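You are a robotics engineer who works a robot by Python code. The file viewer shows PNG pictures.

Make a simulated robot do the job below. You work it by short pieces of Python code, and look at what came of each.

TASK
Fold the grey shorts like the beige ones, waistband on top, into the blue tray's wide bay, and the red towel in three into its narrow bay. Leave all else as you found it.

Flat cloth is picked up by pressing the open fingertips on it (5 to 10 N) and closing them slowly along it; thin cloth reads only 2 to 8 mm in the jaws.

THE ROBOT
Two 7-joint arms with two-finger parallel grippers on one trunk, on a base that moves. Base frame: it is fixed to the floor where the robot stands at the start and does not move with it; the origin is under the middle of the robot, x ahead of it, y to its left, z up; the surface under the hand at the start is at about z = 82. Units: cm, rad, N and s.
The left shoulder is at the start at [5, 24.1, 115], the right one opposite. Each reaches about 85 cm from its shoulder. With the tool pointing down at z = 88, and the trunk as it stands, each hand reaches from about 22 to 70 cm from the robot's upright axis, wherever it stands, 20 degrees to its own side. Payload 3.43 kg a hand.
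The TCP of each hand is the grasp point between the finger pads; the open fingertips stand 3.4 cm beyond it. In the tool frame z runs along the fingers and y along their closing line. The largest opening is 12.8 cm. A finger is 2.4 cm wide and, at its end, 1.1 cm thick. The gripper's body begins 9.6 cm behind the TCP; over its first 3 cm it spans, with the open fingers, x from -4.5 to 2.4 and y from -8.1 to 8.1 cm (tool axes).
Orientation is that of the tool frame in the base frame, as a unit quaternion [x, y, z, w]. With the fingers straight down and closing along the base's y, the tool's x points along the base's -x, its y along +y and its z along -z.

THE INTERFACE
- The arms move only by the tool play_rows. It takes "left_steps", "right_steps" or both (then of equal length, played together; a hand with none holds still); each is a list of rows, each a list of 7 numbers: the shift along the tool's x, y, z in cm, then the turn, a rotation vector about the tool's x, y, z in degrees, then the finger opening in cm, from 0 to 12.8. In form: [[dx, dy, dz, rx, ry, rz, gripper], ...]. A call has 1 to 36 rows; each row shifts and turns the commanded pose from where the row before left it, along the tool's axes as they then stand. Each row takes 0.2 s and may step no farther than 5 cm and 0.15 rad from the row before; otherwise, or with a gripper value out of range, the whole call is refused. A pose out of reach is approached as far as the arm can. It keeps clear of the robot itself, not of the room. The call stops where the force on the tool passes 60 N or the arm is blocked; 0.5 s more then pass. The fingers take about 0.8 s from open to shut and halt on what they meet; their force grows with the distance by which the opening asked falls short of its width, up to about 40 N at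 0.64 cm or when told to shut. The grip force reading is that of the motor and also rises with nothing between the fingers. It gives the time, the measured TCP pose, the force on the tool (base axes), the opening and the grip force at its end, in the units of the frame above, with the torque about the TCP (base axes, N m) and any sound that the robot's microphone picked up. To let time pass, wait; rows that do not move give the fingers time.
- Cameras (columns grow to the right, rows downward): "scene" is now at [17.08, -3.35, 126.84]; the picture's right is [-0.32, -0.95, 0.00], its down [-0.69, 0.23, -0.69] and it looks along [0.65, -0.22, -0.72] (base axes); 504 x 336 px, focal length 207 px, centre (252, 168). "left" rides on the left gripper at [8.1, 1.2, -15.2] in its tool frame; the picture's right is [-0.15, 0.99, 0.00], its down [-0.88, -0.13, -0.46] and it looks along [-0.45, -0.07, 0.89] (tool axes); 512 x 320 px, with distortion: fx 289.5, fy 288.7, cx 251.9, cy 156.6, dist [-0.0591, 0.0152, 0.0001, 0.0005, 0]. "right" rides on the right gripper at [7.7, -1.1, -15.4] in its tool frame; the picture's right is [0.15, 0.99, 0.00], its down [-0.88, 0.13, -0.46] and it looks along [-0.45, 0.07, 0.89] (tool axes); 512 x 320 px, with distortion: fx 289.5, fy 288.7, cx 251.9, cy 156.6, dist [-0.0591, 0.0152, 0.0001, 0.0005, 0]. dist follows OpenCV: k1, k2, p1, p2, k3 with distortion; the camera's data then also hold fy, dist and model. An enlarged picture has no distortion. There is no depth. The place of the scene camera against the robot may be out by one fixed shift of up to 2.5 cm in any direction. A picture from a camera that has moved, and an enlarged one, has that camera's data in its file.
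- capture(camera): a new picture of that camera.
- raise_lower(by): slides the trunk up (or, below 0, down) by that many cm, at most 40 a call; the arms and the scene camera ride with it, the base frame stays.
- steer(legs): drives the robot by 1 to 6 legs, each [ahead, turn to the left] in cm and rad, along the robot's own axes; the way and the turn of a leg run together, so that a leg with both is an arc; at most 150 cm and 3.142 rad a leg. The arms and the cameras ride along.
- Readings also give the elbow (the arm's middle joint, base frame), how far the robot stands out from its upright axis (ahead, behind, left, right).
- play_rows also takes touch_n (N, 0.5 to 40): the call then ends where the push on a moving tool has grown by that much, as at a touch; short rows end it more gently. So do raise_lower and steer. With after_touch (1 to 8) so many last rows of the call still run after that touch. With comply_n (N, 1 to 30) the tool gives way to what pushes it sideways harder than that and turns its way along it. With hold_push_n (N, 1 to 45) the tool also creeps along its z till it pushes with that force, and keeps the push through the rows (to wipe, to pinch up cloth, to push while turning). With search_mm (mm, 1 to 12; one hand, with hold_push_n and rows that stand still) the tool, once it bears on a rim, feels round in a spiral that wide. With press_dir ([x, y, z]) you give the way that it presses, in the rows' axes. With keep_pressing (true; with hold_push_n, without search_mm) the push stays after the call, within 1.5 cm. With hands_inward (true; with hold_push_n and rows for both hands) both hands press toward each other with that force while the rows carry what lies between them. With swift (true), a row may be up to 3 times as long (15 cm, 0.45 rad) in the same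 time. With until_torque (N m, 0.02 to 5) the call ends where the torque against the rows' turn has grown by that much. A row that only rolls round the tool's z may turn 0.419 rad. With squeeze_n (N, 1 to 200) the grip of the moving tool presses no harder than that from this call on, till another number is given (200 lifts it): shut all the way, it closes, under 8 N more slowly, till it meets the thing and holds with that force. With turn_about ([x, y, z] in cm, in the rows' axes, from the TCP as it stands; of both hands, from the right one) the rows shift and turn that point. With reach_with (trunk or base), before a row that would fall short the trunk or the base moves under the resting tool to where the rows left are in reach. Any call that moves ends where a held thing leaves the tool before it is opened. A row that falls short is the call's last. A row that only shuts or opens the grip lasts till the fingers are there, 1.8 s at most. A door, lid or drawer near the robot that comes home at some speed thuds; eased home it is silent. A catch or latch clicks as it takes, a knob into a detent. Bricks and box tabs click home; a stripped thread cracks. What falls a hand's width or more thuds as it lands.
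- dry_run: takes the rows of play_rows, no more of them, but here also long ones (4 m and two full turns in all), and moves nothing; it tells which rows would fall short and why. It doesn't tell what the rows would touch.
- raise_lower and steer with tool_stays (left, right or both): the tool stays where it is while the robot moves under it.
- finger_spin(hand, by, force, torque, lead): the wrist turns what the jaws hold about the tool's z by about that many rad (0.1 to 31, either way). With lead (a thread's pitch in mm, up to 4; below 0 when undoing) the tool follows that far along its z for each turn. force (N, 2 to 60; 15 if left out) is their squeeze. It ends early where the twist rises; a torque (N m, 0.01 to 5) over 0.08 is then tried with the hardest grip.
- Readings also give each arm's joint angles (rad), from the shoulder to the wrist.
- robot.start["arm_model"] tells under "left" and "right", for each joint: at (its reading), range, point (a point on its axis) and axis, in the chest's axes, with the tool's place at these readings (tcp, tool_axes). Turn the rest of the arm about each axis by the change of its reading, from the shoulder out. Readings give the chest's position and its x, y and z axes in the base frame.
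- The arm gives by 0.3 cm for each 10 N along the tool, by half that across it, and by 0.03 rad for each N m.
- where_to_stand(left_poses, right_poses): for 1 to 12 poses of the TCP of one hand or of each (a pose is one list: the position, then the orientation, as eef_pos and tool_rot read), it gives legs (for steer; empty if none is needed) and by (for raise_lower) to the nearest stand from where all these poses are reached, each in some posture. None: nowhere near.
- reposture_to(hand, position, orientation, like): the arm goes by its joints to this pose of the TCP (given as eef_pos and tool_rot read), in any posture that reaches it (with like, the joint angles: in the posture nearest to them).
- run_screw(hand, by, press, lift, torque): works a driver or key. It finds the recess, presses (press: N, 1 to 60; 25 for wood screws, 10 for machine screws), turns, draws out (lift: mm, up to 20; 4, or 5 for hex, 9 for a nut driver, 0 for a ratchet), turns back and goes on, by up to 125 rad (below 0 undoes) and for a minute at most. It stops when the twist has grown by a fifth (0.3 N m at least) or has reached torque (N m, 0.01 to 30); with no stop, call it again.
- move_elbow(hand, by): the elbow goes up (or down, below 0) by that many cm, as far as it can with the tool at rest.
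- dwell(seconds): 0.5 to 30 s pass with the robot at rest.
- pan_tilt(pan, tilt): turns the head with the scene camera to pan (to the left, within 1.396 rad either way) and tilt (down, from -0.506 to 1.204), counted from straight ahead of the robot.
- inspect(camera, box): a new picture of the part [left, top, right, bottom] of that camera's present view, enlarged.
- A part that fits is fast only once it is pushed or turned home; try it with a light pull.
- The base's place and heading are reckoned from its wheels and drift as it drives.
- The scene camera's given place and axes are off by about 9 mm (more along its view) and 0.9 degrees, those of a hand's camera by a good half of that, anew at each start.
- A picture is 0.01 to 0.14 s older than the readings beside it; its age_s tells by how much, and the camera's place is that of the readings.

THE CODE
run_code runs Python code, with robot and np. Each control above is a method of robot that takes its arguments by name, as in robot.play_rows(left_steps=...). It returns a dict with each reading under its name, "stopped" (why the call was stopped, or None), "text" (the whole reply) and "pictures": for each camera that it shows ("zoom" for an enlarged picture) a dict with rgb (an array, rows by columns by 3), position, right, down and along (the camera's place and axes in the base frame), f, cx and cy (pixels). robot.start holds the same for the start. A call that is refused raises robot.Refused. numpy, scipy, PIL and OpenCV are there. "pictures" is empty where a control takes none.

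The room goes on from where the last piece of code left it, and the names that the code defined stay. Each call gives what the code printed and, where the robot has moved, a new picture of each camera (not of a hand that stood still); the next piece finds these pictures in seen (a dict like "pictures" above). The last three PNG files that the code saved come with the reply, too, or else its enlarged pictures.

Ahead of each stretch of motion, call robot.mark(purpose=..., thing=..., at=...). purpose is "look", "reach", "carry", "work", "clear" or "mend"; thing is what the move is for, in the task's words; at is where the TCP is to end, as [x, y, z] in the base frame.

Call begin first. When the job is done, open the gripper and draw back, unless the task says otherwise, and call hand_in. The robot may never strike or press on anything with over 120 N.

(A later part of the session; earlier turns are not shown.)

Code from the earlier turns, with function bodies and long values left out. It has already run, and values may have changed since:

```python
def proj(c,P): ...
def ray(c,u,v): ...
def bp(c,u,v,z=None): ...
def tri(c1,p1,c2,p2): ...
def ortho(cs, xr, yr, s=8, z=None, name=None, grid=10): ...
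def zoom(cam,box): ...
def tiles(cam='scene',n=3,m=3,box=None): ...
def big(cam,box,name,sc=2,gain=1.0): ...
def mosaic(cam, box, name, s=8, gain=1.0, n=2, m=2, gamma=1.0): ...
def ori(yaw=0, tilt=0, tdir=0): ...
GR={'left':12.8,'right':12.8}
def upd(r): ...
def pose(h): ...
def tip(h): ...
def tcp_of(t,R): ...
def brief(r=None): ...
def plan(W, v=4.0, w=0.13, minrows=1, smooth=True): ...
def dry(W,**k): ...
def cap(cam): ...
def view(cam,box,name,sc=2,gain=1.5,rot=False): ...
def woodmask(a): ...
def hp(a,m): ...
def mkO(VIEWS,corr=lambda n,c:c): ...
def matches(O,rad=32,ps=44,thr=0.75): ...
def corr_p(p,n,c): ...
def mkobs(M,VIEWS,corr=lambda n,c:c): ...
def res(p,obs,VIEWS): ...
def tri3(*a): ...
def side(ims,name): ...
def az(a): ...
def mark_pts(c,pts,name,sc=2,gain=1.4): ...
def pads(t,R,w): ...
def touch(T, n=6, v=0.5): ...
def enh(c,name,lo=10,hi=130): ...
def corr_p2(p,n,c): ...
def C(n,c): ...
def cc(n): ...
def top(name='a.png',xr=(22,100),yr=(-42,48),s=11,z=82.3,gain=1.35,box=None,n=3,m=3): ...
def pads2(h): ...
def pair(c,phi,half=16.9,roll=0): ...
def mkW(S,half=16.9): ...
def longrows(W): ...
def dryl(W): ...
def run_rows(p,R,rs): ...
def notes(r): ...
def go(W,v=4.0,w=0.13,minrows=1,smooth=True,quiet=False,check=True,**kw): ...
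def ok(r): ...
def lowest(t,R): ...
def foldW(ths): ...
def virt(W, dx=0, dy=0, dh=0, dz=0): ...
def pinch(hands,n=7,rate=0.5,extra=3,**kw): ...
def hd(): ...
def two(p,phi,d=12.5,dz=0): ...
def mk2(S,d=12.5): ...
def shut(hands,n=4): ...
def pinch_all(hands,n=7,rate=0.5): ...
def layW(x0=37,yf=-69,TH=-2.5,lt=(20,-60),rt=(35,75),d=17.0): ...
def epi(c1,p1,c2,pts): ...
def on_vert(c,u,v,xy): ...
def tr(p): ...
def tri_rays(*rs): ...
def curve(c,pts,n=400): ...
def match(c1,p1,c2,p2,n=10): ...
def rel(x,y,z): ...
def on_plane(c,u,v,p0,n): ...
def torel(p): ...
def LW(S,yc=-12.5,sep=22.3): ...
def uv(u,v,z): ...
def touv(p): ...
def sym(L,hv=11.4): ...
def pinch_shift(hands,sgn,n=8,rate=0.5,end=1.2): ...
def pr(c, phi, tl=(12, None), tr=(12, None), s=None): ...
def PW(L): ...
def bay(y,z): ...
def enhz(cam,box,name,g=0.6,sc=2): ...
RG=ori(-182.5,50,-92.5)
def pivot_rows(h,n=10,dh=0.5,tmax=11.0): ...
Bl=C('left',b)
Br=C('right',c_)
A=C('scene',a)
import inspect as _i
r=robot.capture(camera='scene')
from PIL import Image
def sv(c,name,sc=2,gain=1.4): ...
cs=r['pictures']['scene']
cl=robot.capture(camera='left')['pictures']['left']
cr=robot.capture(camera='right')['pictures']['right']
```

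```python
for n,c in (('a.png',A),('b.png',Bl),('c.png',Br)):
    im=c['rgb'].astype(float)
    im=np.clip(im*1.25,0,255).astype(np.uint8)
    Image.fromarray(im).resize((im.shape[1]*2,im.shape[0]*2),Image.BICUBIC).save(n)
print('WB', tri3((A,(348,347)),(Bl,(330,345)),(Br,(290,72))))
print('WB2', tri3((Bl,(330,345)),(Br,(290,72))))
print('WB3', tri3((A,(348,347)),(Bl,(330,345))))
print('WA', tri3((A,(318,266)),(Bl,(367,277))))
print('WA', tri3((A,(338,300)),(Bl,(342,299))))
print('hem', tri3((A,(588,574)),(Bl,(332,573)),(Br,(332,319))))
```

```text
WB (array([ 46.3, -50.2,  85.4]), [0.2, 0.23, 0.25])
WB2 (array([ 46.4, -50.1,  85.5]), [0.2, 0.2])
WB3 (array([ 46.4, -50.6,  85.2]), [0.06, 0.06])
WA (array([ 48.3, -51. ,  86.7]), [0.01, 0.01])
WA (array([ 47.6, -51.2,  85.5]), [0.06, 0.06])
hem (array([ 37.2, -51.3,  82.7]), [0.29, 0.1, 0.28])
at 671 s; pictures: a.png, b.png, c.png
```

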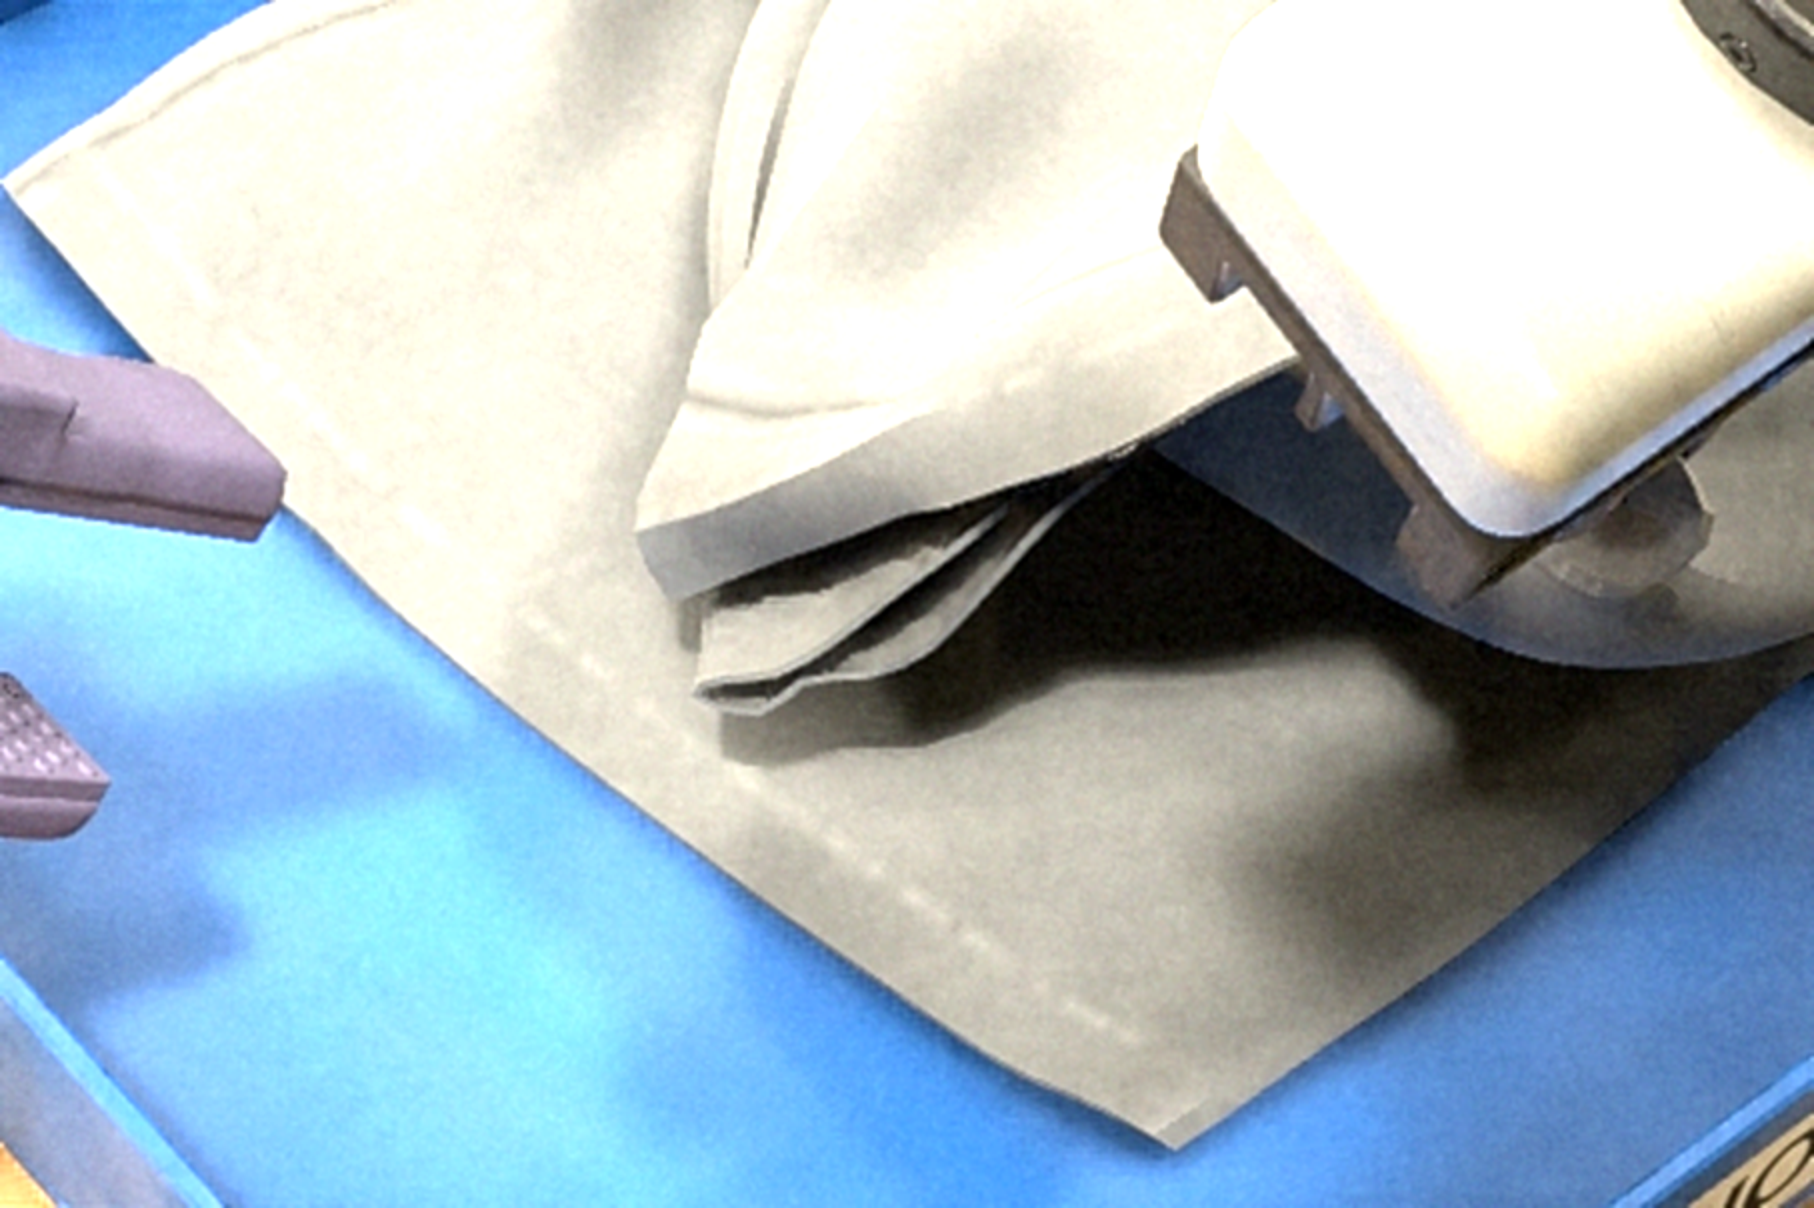

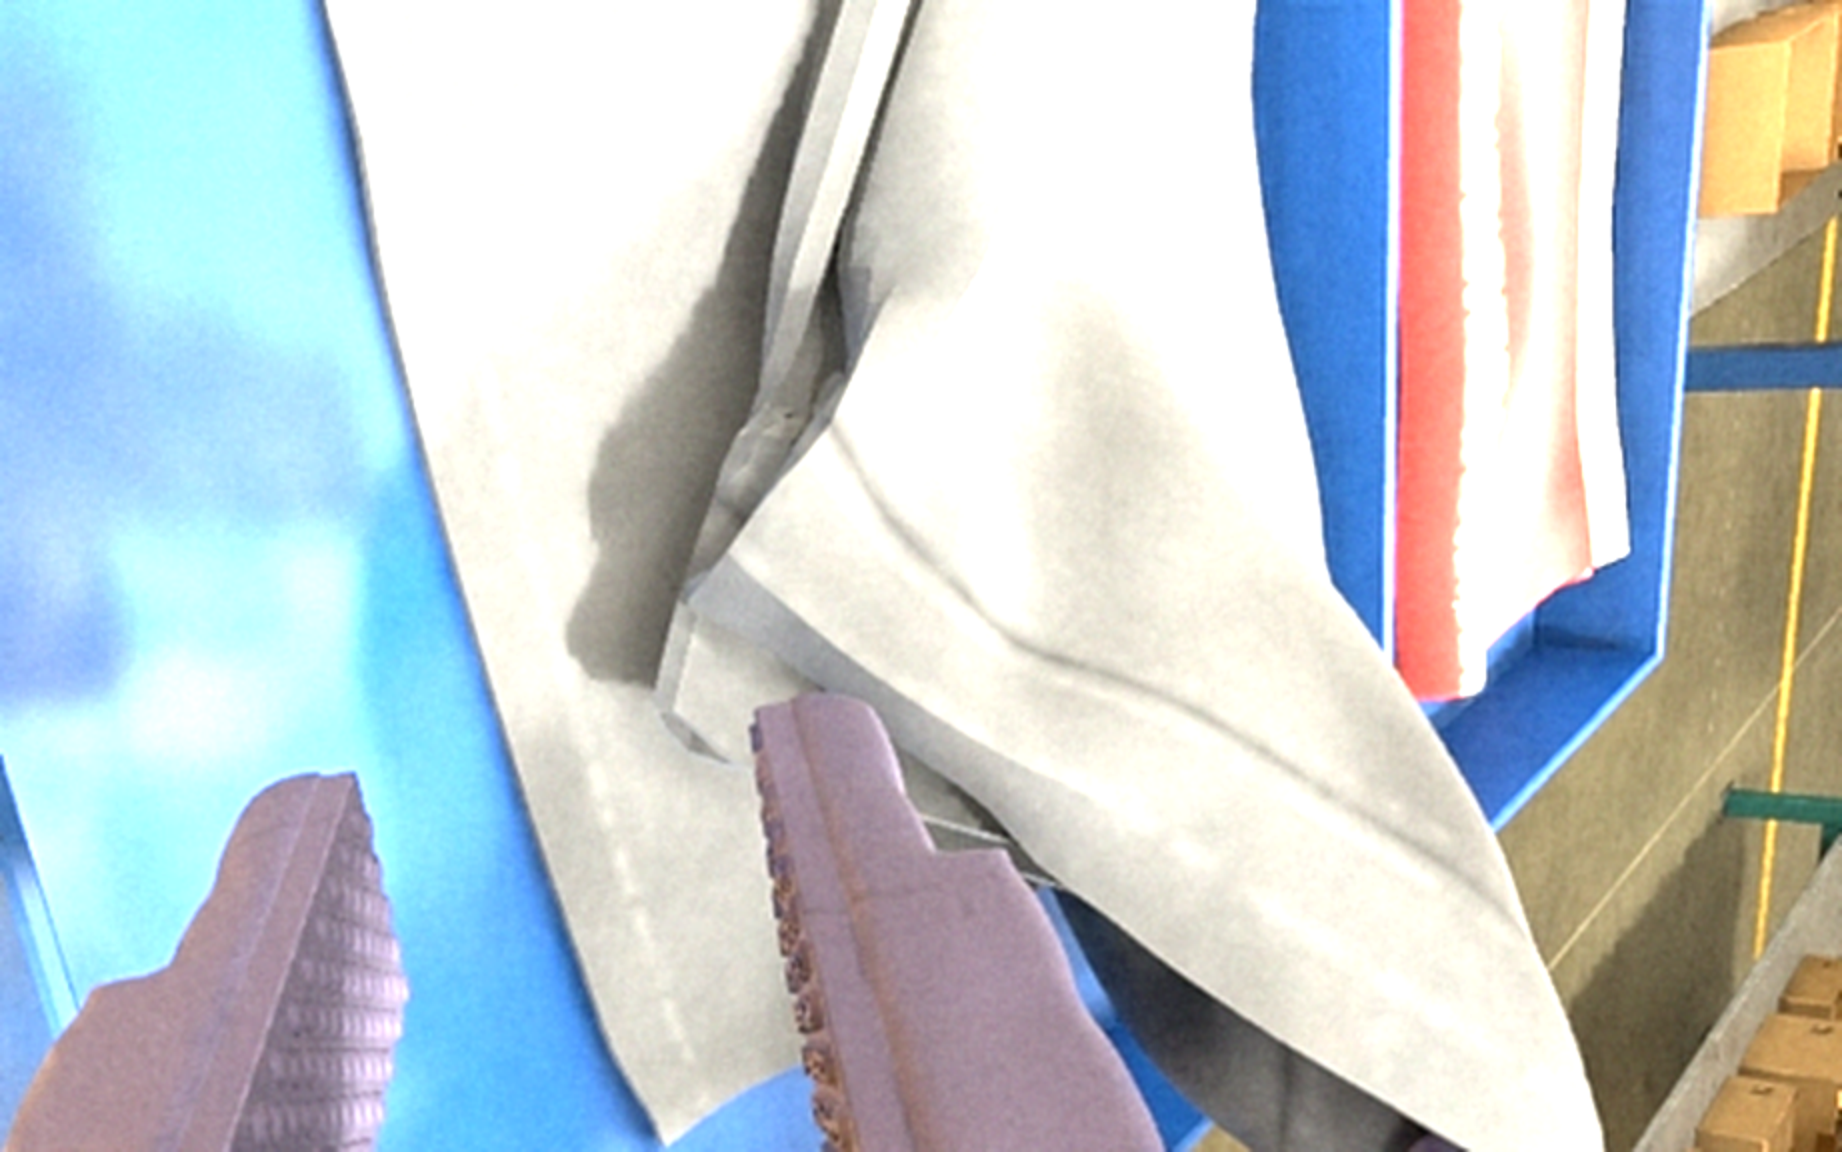

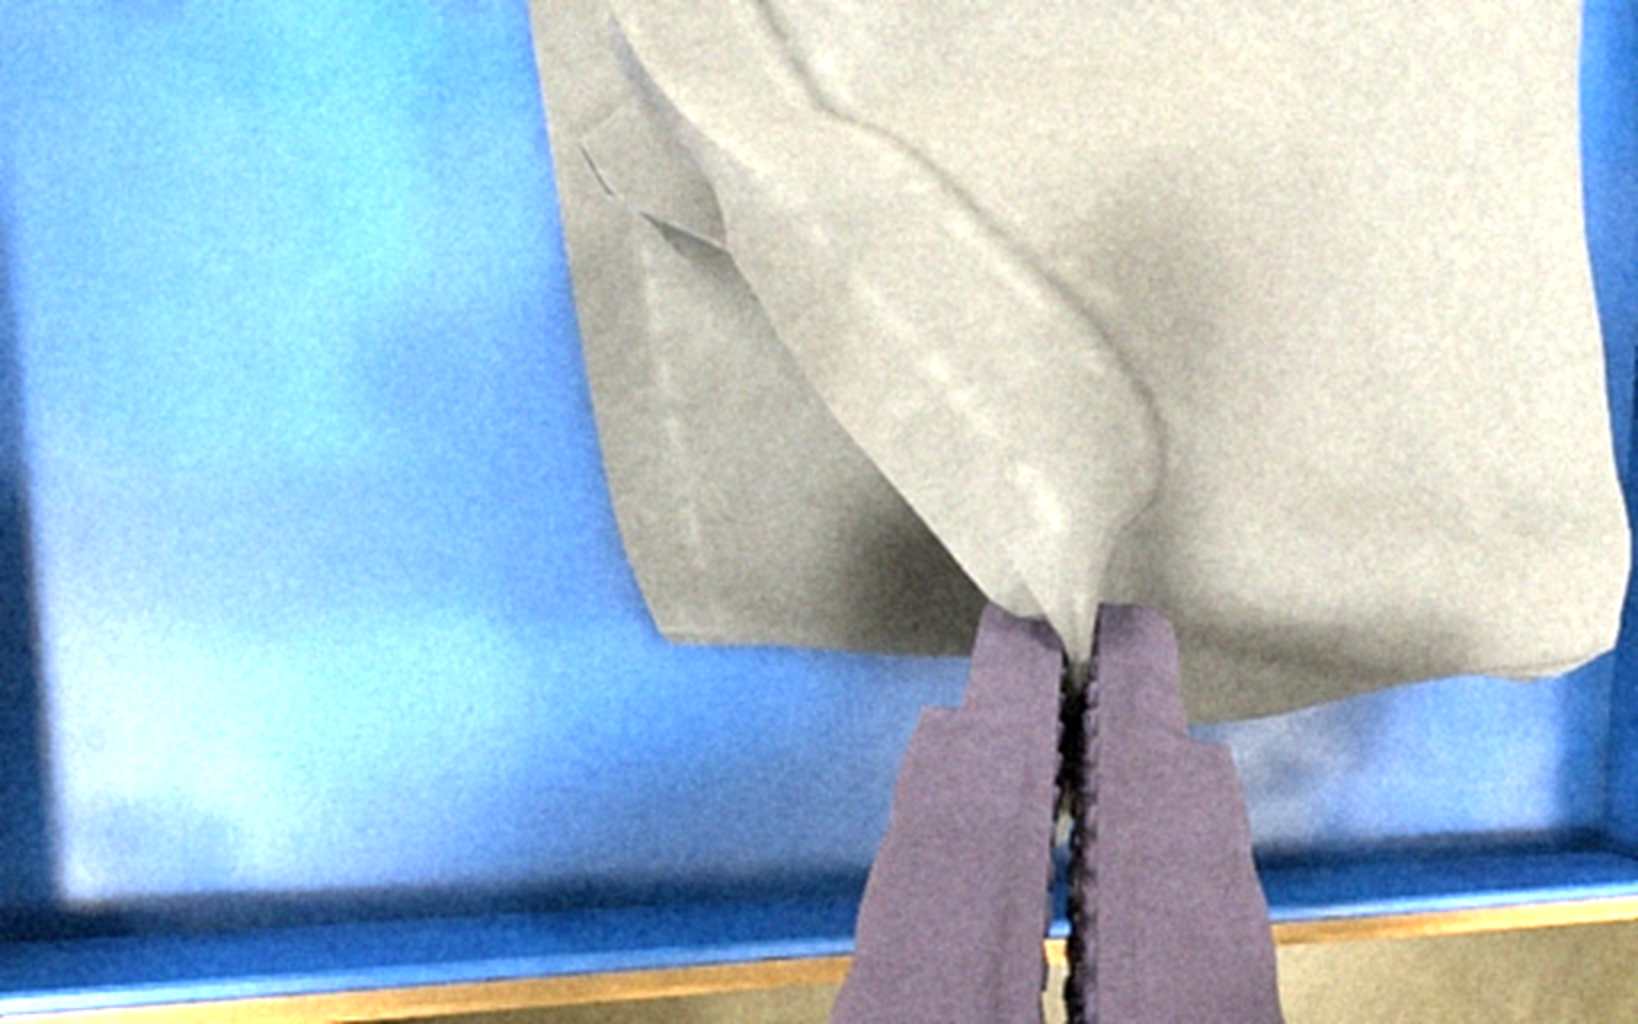

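```python
h=lambda L:[(a/2,b/2) for a,b in L]
print('WB edge (A vs Br)')
try:
    print(match(A,h([(697,692),(763,714),(800,690),(905,672),(945,640)]),Br,h([(580,145),(612,195),(642,212),(725,250),(760,270)]),6))
except Exception as e: print(e)
print('WB upper layer (A vs Bl)')
try:
    print(match(A,h([(705,682),(790,675),(1005,510)]),Bl,h([(668,715),(725,760),(925,820),(1005,842)]),6))
except Exception as e: print(e)
print('WA ridge')
print(match(A,h([(637,533),(850,450),(1100,350)]),Bl,h([(735,555),(900,690),(1100,815),(1300,930)]),6))
print('WA edge')
print(match(A,h([(677,600),(920,515),(1130,450),(1298,358)]),Bl,h([(690,598),(825,690),(970,790),(1060,885),(1420,1125)]),8))
print('WA side', tri3((A,(343,198)),(Bl,(416,212))))
print('WB side', match(A,h([(697,692),(703,600)]),Bl,h([(660,700),(685,600),(735,440)]),4))
print('side',match(A,h([(712,300),(715,150),(755,0)]),Bl,h([(760,400),(775,250),(840,0)]),4))
```

```text
WB edge (A vs Br)
[(array([ 45.9, -50.1,  86. ]), 0.0), (array([ 45.3, -50.6,  85.7]), 0.0), (array([ 45. , -51.2,  85.9]), 0.0), (array([ 44.7, -52. ,  85.8]), 0.0), (array([ 44.3, -52.7,  85.8]), 0.0), (array([ 43.9, -52.9,  86.8]), 0.13)]
WB upper layer (A vs Bl)
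[(array([ 45.9, -50.2,  86. ]), 0.0), (array([ 45.2, -50.9,  86.3]), 0.0), (array([ 44.6, -51.5,  87.1]), 0.0), (array([ 44.1, -52. ,  88.1]), 0.0), (array([ 43.7, -52.6,  89. ]), 0.0), (array([ 43.4, -53.2,  89.4]), 0.21)]
WA ridge
[(array([ 48.3, -51. ,  86.7]), 0.01), (array([ 46.7, -51.3,  88.5]), 0.0), (array([ 45.5, -51.8,  90. ]), 0.0), (array([ 44.4, -52.3,  91.2]), 0.0), (array([ 43.4, -52.9,  92.3]), 0.0), (array([ 42.4, -53.5,  93.3]), 0.0)]
WA edge
[(array([ 47.5, -51.2,  85.7]), 0.0), (array([ 46.3, -51.7,  87.1]), 0.01), (array([ 45.1, -52.2,  88.5]), 0.0), (array([ 43.5, -52.2,  90.4]), 0.0), (array([ 42.3, -52.6,  91.6]), 0.0), (array([ 41.3, -53.1,  92.6]), 0.0), (array([ 40.3, -53.2,  94.2]), 0.0), (array([ 39.4, -53.6,  95.3]), 0.06)]
WA side (array([ 49.6, -53.1,  87.2]), [0.01, 0.01])
WB side [(array([ 46.3, -50.5,  85.3]), 0.01), (array([ 46.7, -50.9,  85.2]), 0.0), (array([ 47.2, -51.4,  85.2]), 0.0), (array([ 47.7, -51.9,  85.1]), 0.0)]
side [(array([ 52.7, -56.7,  84.6]), 0.0), (array([ 54.5, -58.4,  84.5]), 0.0), (array([ 54.9, -59. ,  85. ]), 0.75), (array([ 55.2, -59.5,  85.6]), 1.56)]
at 671 s; pictures: none, as the robot has not moved
```

```python
from scipy.spatial.transform import Rotation as Rot
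print(type(RG))
RG2=ori(-168,50,-78)
M=lambda R: R.as_matrix() if hasattr(R,'as_matrix') else R
for s in (12,-12):
    Rr=RG2*Rot.from_euler('z',s,degrees=True)
    print(s, np.round(M(Rr).T,2))
```

```text
<class 'scipy.spatial.transform._rotation.Rotation'>
12 [[ 0.98  0.07  0.16]
 [-0.07 -0.66  0.75]
 [ 0.16 -0.75 -0.64]]
-12 [[ 0.93  0.33 -0.16]
 [ 0.33 -0.57  0.75]
 [ 0.16 -0.75 -0.64]]
at 671 s; pictures: none, as the robot has not moved
```

```python
RG3=RG2*Rot.from_euler('z',-16,degrees=True)
X,Y,Z=M(RG3).T
print(X,Y,Z)
wG=7.0
def ctr(low): return np.array(low)+wG/2*Y
lowpre=np.array([45.3,-48.4,84.85]); lowin=np.array([46.1,-52.2,84.75])
for l in (lowpre,lowin):
    c=ctr(l); print('centre',c.round(1),'upper',(l+wG*Y).round(1),'lowest',(l-1.1*Y+1.2*X).round(2),(l-1.1*Y-1.2*X).round(2))
W={'left':[(ctr(lowpre)+np.array([0,1.5,1.2]),RG3,wG),(ctr(lowpre),RG3,wG)]}
print(dry(W))
print(dry({'left':W['left']+[(ctr(lowin),RG3,wG)]}))
```

```text
[ 0.9034188   0.37316209 -0.21115046] [ 0.39807997 -0.54707656  0.73636918] [ 0.1592696  -0.74930453 -0.64278761]
centre [ 46.7 -50.3  87.4] upper [ 48.1 -52.2  90. ] lowest [ 45.95 -47.35  83.79] [ 43.78 -48.25  84.29]
centre [ 47.5 -54.1  87.3] upper [ 48.9 -56.   89.9] lowest [ 46.75 -51.15  83.69] [ 44.58 -52.05  84.19]
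5 rows: every row is in reach
{'stopped': None, 'text': 'every row is in reach', 'every row is in reach': '', 'pictures': {}}
6 rows: every row is in reach
{'stopped': None, 'text': 'every row is in reach', 'every row is in reach': '', 'pictures': {}}
at 671 s; pictures: scene
```

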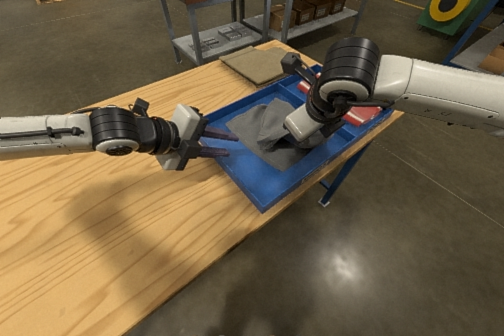

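```python
robot.mark(purpose='reach',thing='grey shorts waistband',at=[float(v) for v in tcp_of(ctr(lowin),RG3)])
r=go(W,v=2.5)
def zoom(cam,box,name,sc=2,gain=1.15):
    c=robot.inspect(camera=cam,box=box)['pictures']['zoom']
    im=np.clip(c['rgb'].astype(float)*gain,0,255).astype(np.uint8)
    Image.fromarray(im).resize((int(im.shape[1]*sc),int(im.shape[0]*sc)),Image.BICUBIC).save(name)
    return c
a=zoom('scene',[226,112,316,172],'a.png',1.5,1.1)
b=zoom('left',[130,20,386,180],'b.png',1.5,1.1)
c=zoom('right',[90,0,330,150],'c.png',1.5,1.1)
```

```text
t 672.8 stopped: None base [5.64, -10.42, -0.723] chest [5.53, -10.15, 122.46]
  left tip [ 46.7 -50.4  87.5] z [ 0.16 -0.75 -0.64] y [ 0.4  -0.55  0.74] F [-0.6, 1.6, 3.1] w 6.92 gf 0.0 q [1.04, 0.5, -1.48, 1.73, 0.44, -0.81, -0.41]
  right tip [ 37.  -55.6  94.8] z [ 0.31 -0.36 -0.88] y [-0.16 -0.93  0.33] F [-0.2, 0.7, 1.0] w 0.32 gf 40.0 q [1.37, 0.6, -1.46, 1.92, -2.22, 1.56, 0.68]
  > left joints allow a turn about the tool's z of: [4.014, -3.316]
at 673 s; pictures: scene, left, a.png, b.png, c.png
```

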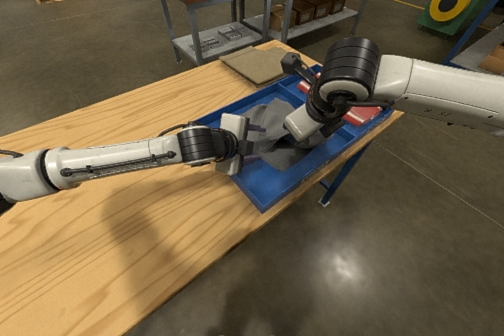

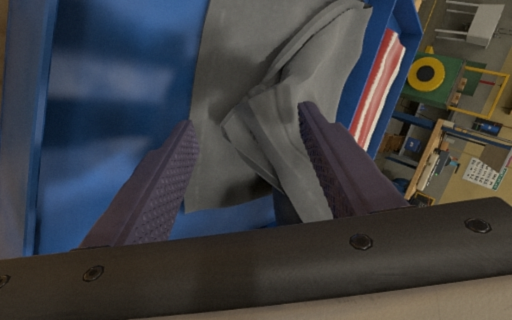

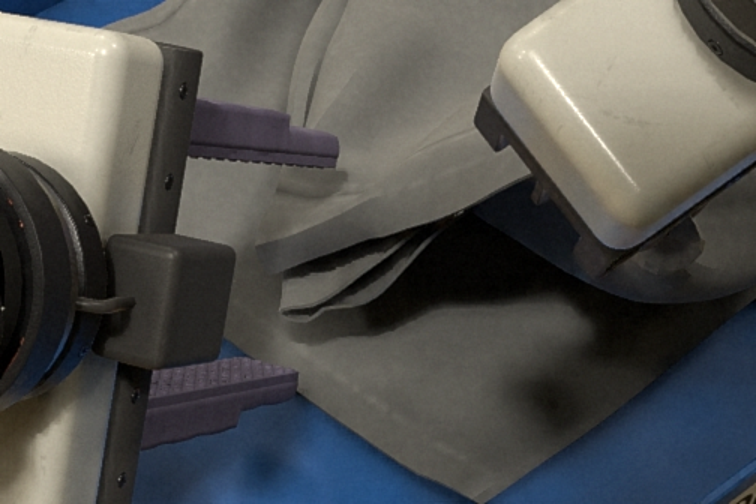

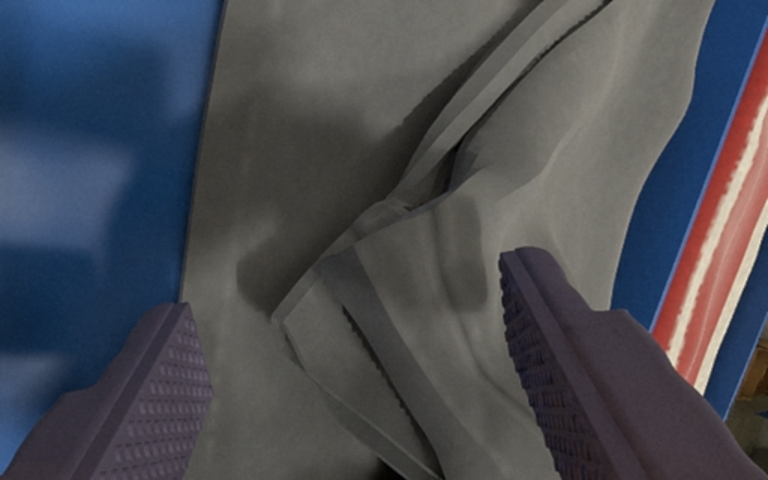

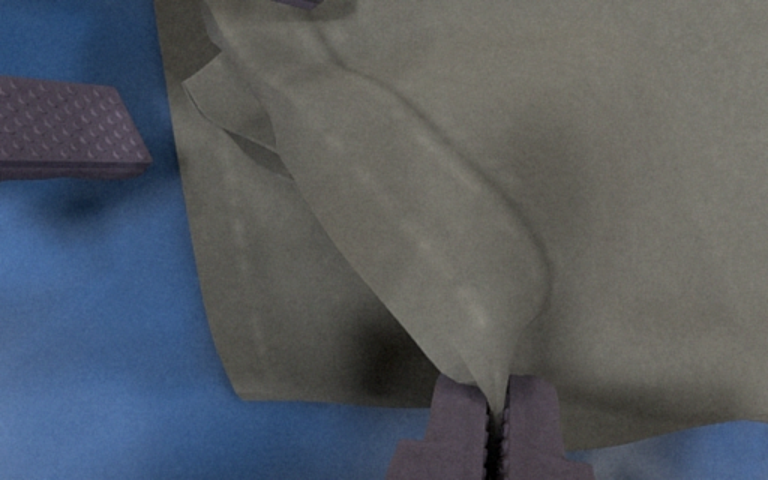

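```python
q=lambda u,v:(u/1.5,v/1.5)
print('WB',tri3((b,q(274,318)),(c,q(183,82))), tri3((a,q(281,311)),(b,q(274,318)),(c,q(183,82))))
print('WB lower edge',match(b,[q(285,335),q(305,372),q(345,420),q(405,475)],c,[q(186,88),q(205,115),q(228,132),q(262,165),q(290,177)],5))
print('finger corner',tri3((a,q(297,372)),(c,q(150,160))), (ctr(lowpre)-wG/2*Y-1.2*X).round(1))
```

```text
WB (array([ 46.7, -49.5,  85.1]), [0.21, 0.21]) (array([ 46.8, -49.5,  85.4]), [0.35, 0.22, 0.35])
WB lower edge [(array([ 46.4, -49.5,  85.5]), 0.21), (array([ 46. , -49.4,  86.7]), 0.05), (array([ 45.6, -49.3,  87.9]), 0.0), (array([ 45.3, -49.2,  89.1]), 0.0), (array([ 45. , -49.2,  90.1]), 0.02)]
finger corner (array([ 44.3, -48.2,  85.7]), [0.12, 0.12]) [ 44.2 -48.8  85.1]
at 673 s; pictures: none, as the robot has not moved
```

```python
lowin=np.array([46.3,-52.0,84.6])
r=go({'left':[(ctr([45.5,-49.3,84.6]),RG3,wG),(ctr(lowin),RG3,wG)]},v=1.0)
a=zoom('scene',[226,112,316,172],'a.png',1.5,1.1)
b=zoom('left',[130,20,386,180],'b.png',1.5,1.1)
c=zoom('right',[90,0,330,150],'c.png',1.5,1.1)
```

```text
t 674.0 stopped: None base [5.64, -10.42, -0.723] chest [5.53, -10.15, 122.46]
  left tip [ 47.7 -53.8  87.2] z [ 0.17 -0.75 -0.64] y [ 0.4  -0.55  0.74] F [-0.6, 0.4, 2.5] w 6.92 gf 0.1 q [1.07, 0.4, -1.48, 1.58, 0.5, -0.78, -0.45]
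  right tip [ 36.9 -55.6  94.8] z [ 0.31 -0.36 -0.88] y [-0.16 -0.93  0.33] F [-0.3, 0.7, 0.7] w 0.32 gf 40.5 q [1.37, 0.6, -1.46, 1.92, -2.22, 1.56, 0.68]
  > left joints allow a turn about the tool's z of: [4.014, -3.491]
at 674 s; pictures: scene, left, a.png, b.png, c.png
```

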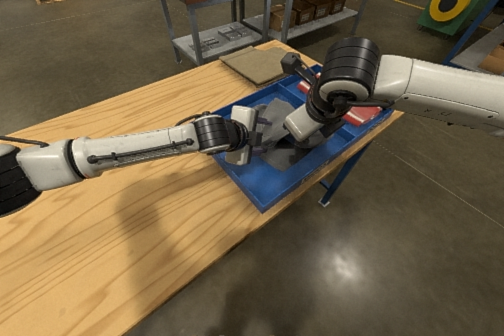

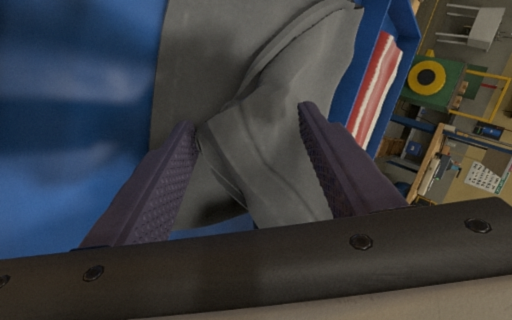

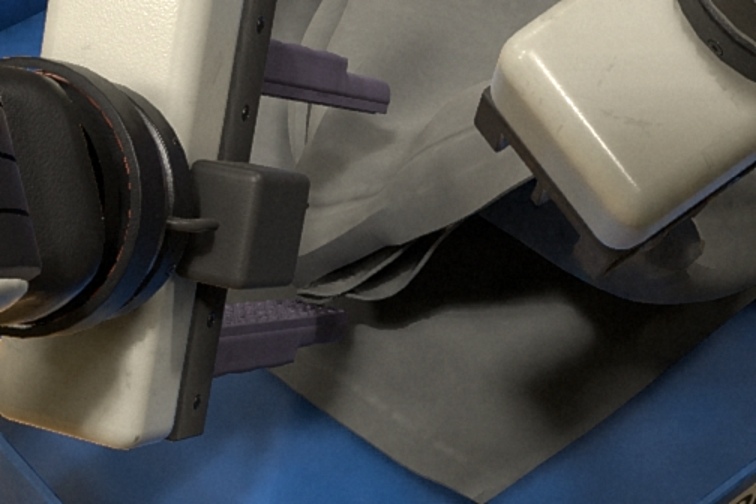

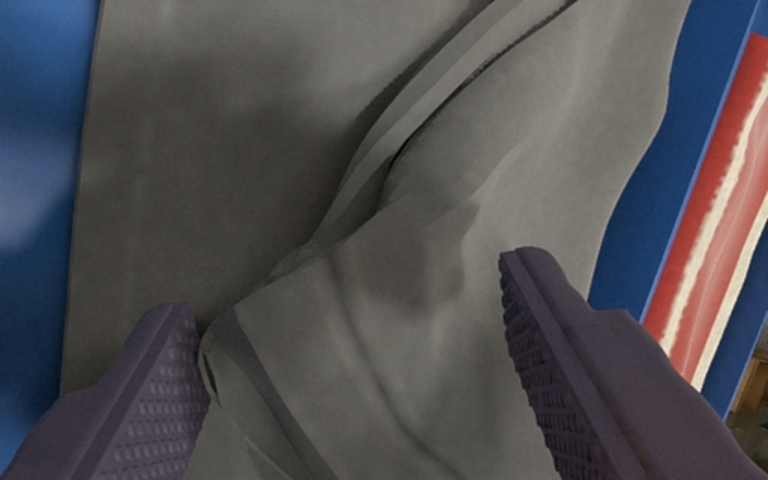

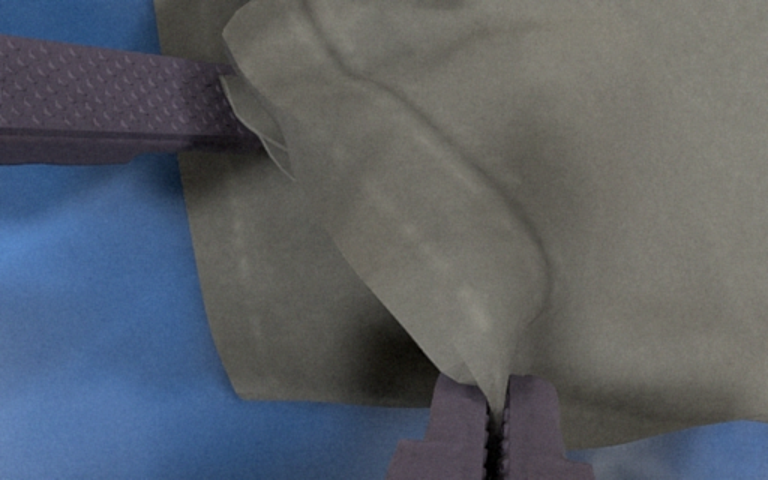

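```python
def intool(P,h='left'):
    p,R=pose(h)
    return R.inv().apply(np.array(P)-tip(h)).round(1)
print(pose('left'))
for n,pb,pc in (('WB corner',(200,350),(220,76)),('WA ridge corner',(234,307),(222,35)),('WA seam side',(327,248),(300,0))):
    P,e=tri3((b,q(*pb)),(c,q(*pc))); print(n,P,e,intool(P))
b=zoom('left',[170,90,298,170],'b.png',2,1.5)
c=zoom('right',[130,0,226,60],'c.png',2,1.5)
a=zoom('scene',[250,135,286,159],'a.png',2,1.5)
```

```text
(array([ 47.12, -51.27,  89.37]), Rotation.from_matrix(array([[ 0.90288478,  0.39634284,  0.16646752],
                            [ 0.37776083, -0.5466902 , -0.74727945],
                            [-0.2051727 ,  0.73759214, -0.64332106]])))
WB corner [ 47.  -50.5  84.9] [0.22, 0.22] [ 1.1 -3.8 -1.1]
WA ridge corner [ 48.1 -50.7  85.4] [0.34, 0.34] [ 1.9 -2.9 -1.1]
WA seam side [ 49.5 -53.   85.5] [0.55, 0.55] [ 2.3 -1.   0.8]
at 674 s; pictures: b.png, c.png, a.png
```

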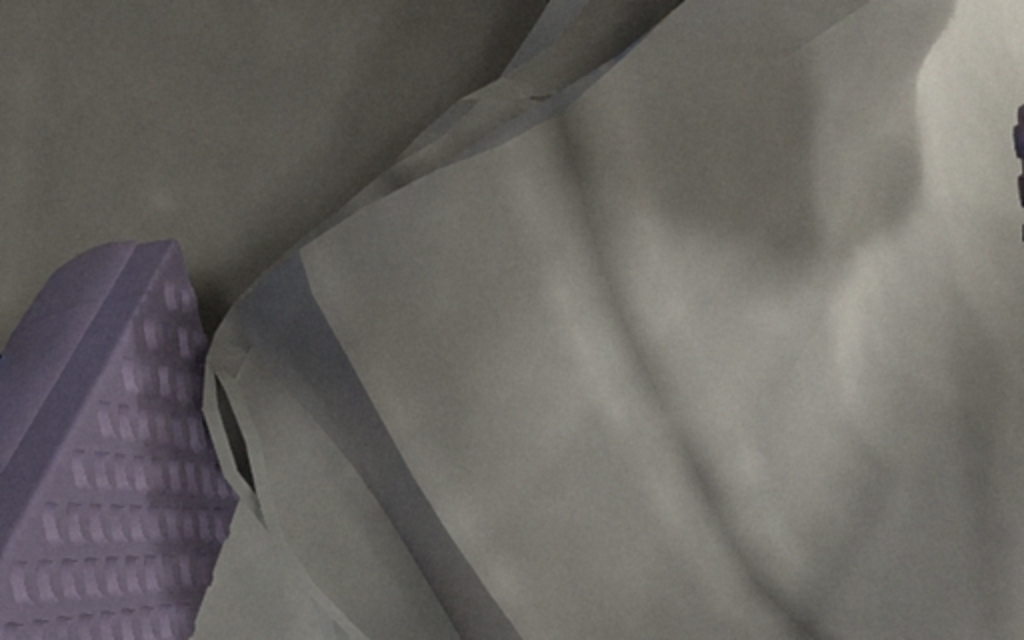

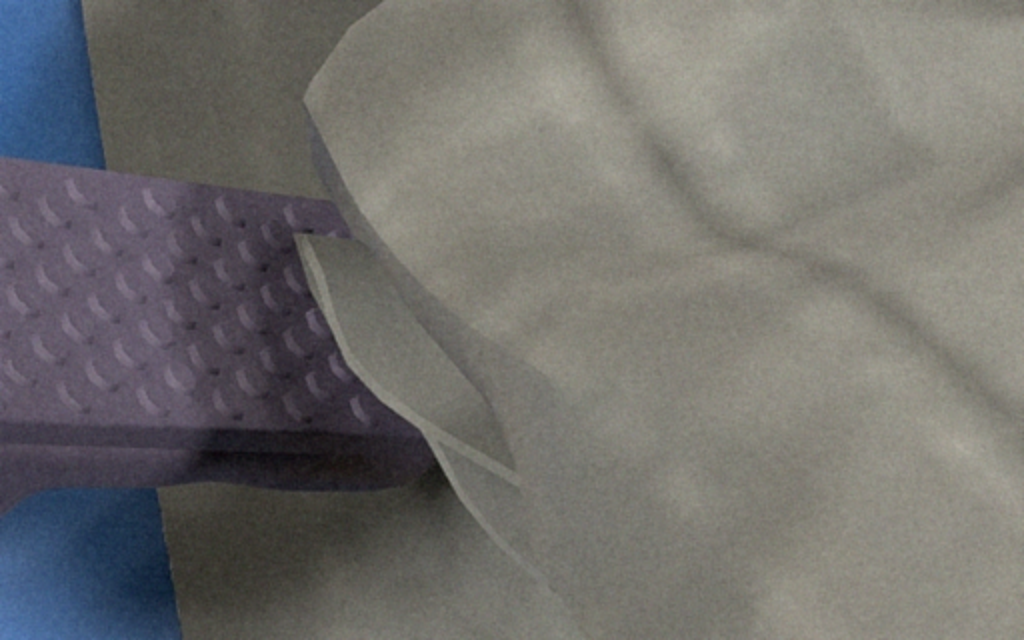

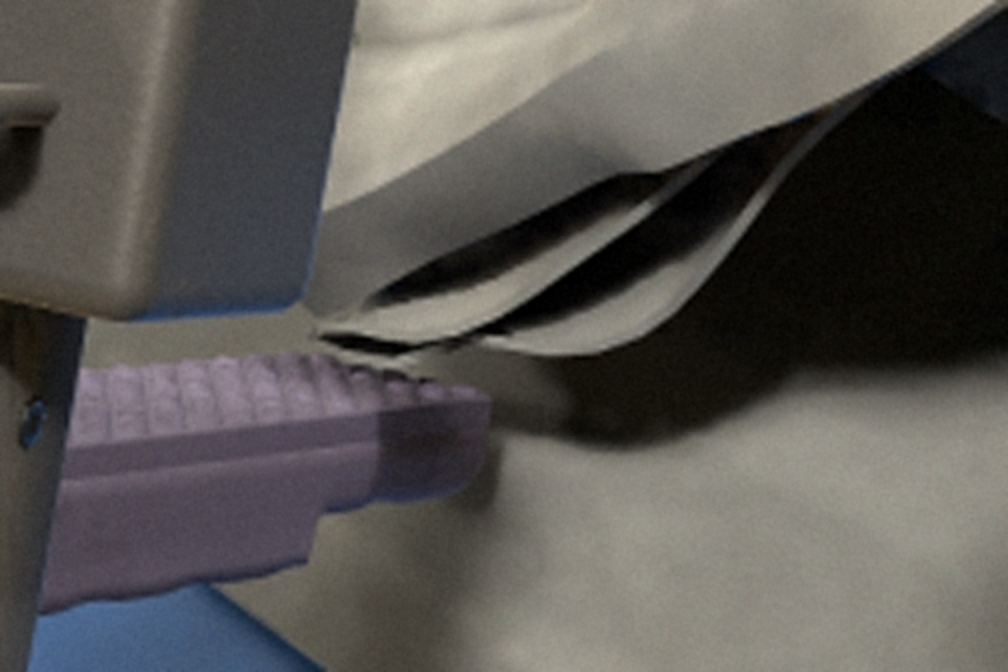

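```python
robot.mark(purpose='work',thing='grey shorts waistband',at=[float(v) for v in tcp_of(np.array([36.6,-55.8,98.3]),pose('right')[1])])
RR=ori(-182.5,20,-2.5)*Rot.from_euler('x',-20,degrees=True)
print((RR.inv()*pose('right')[1]).magnitude())
r=go({'right':[(np.array([36.6,-55.8,98.3]),RR,0)]},v=1.2)
a=zoom('scene',[226,112,316,172],'a.png',1.5,1.2)
b=zoom('left',[130,20,386,180],'b.png',1.5,1.3)
c=zoom('right',[90,0,330,150],'c.png',1.5,1.2)
```

```text
0.007461776964150678
t 675.0 stopped: None base [5.64, -10.42, -0.723] chest [5.53, -10.16, 122.46]
  left tip [ 47.7 -53.9  87.2] z [ 0.17 -0.75 -0.64] y [ 0.4  -0.55  0.74] F [-0.4, 0.4, 2.5] w 6.92 gf 0.1 q [1.07, 0.4, -1.48, 1.57, 0.5, -0.78, -0.45]
  right tip [ 36.6 -55.8  98.3] z [ 0.3  -0.35 -0.88] y [-0.16 -0.93  0.32] F [0.1, 0.0, -1.4] w 0.32 gf 40.2 q [1.42, 0.61, -1.41, 1.93, -2.14, 1.61, 0.65]
  > right joints allow a turn about the tool's z of: [2.793, -3.84]
at 675 s; pictures: scene, right, a.png, b.png, c.png
```

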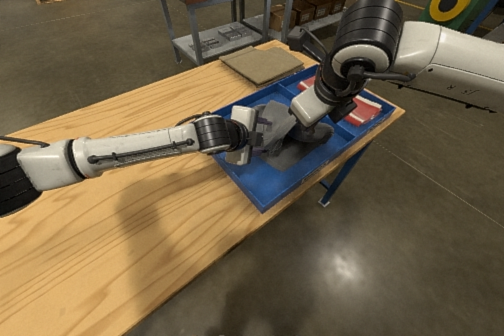

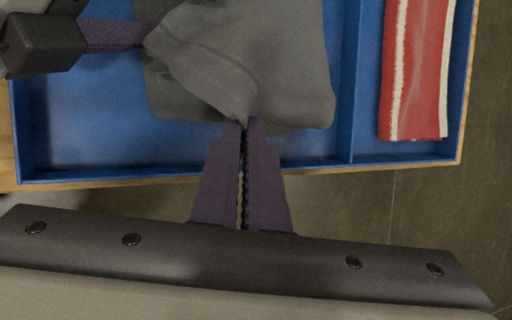

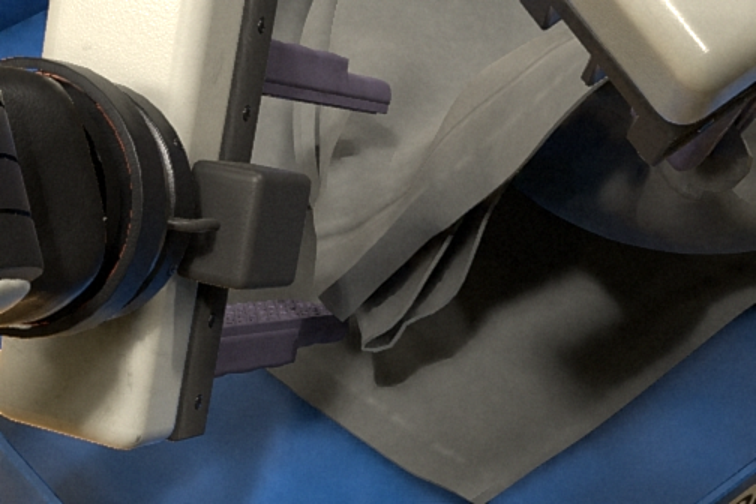

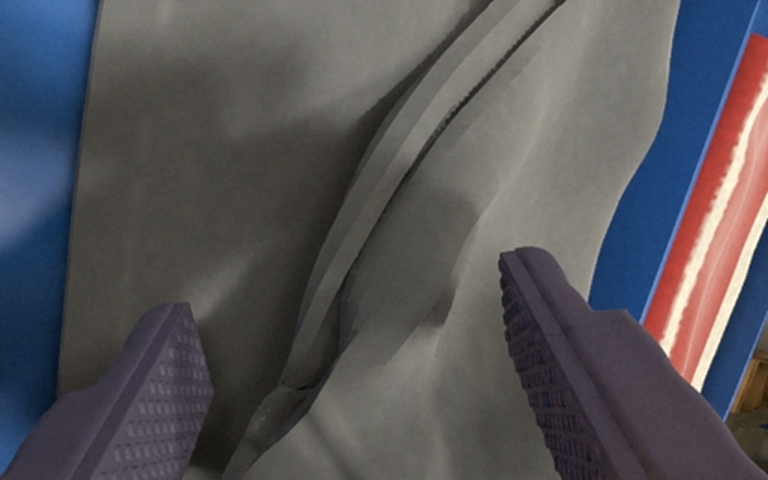

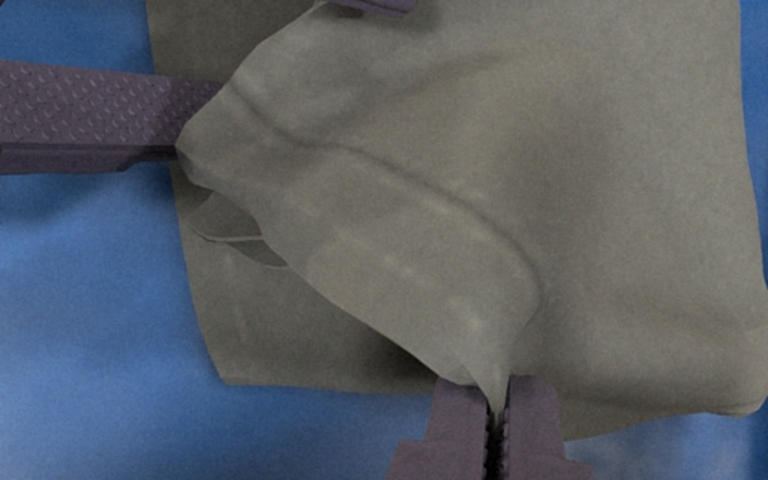

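```python
b2=zoom('left',[150,80,342,230],'b.png',2,1.6)
c2=zoom('right',[120,0,280,100],'c.png',2,1.4)
a2=zoom('scene',[250,112,304,166],'a.png',2,1.3)
print(b2['rgb'].shape,c2['rgb'].shape,a2['rgb'].shape)
print('WB corner',tri3((a,q(364,350)),(c,q(186,225))))
print('WA ridge corner',tri3((a,q(319,297)),(c,q(175,145))))
print('WA lip corner',tri3((a,q(340,321)),(c,q(190,180))))
```

```text
(320, 512, 3) (320, 512, 3) (336, 504, 3)
WB corner (array([ 42.3, -49.2,  88. ]), [0.07, 0.07])
WA ridge corner (array([ 44.3, -49.1,  89. ]), [0.09, 0.09])
WA lip corner (array([ 43.6, -49.4,  88.2]), [0.11, 0.11])
at 675 s; pictures: b.png, c.png, a.png
```

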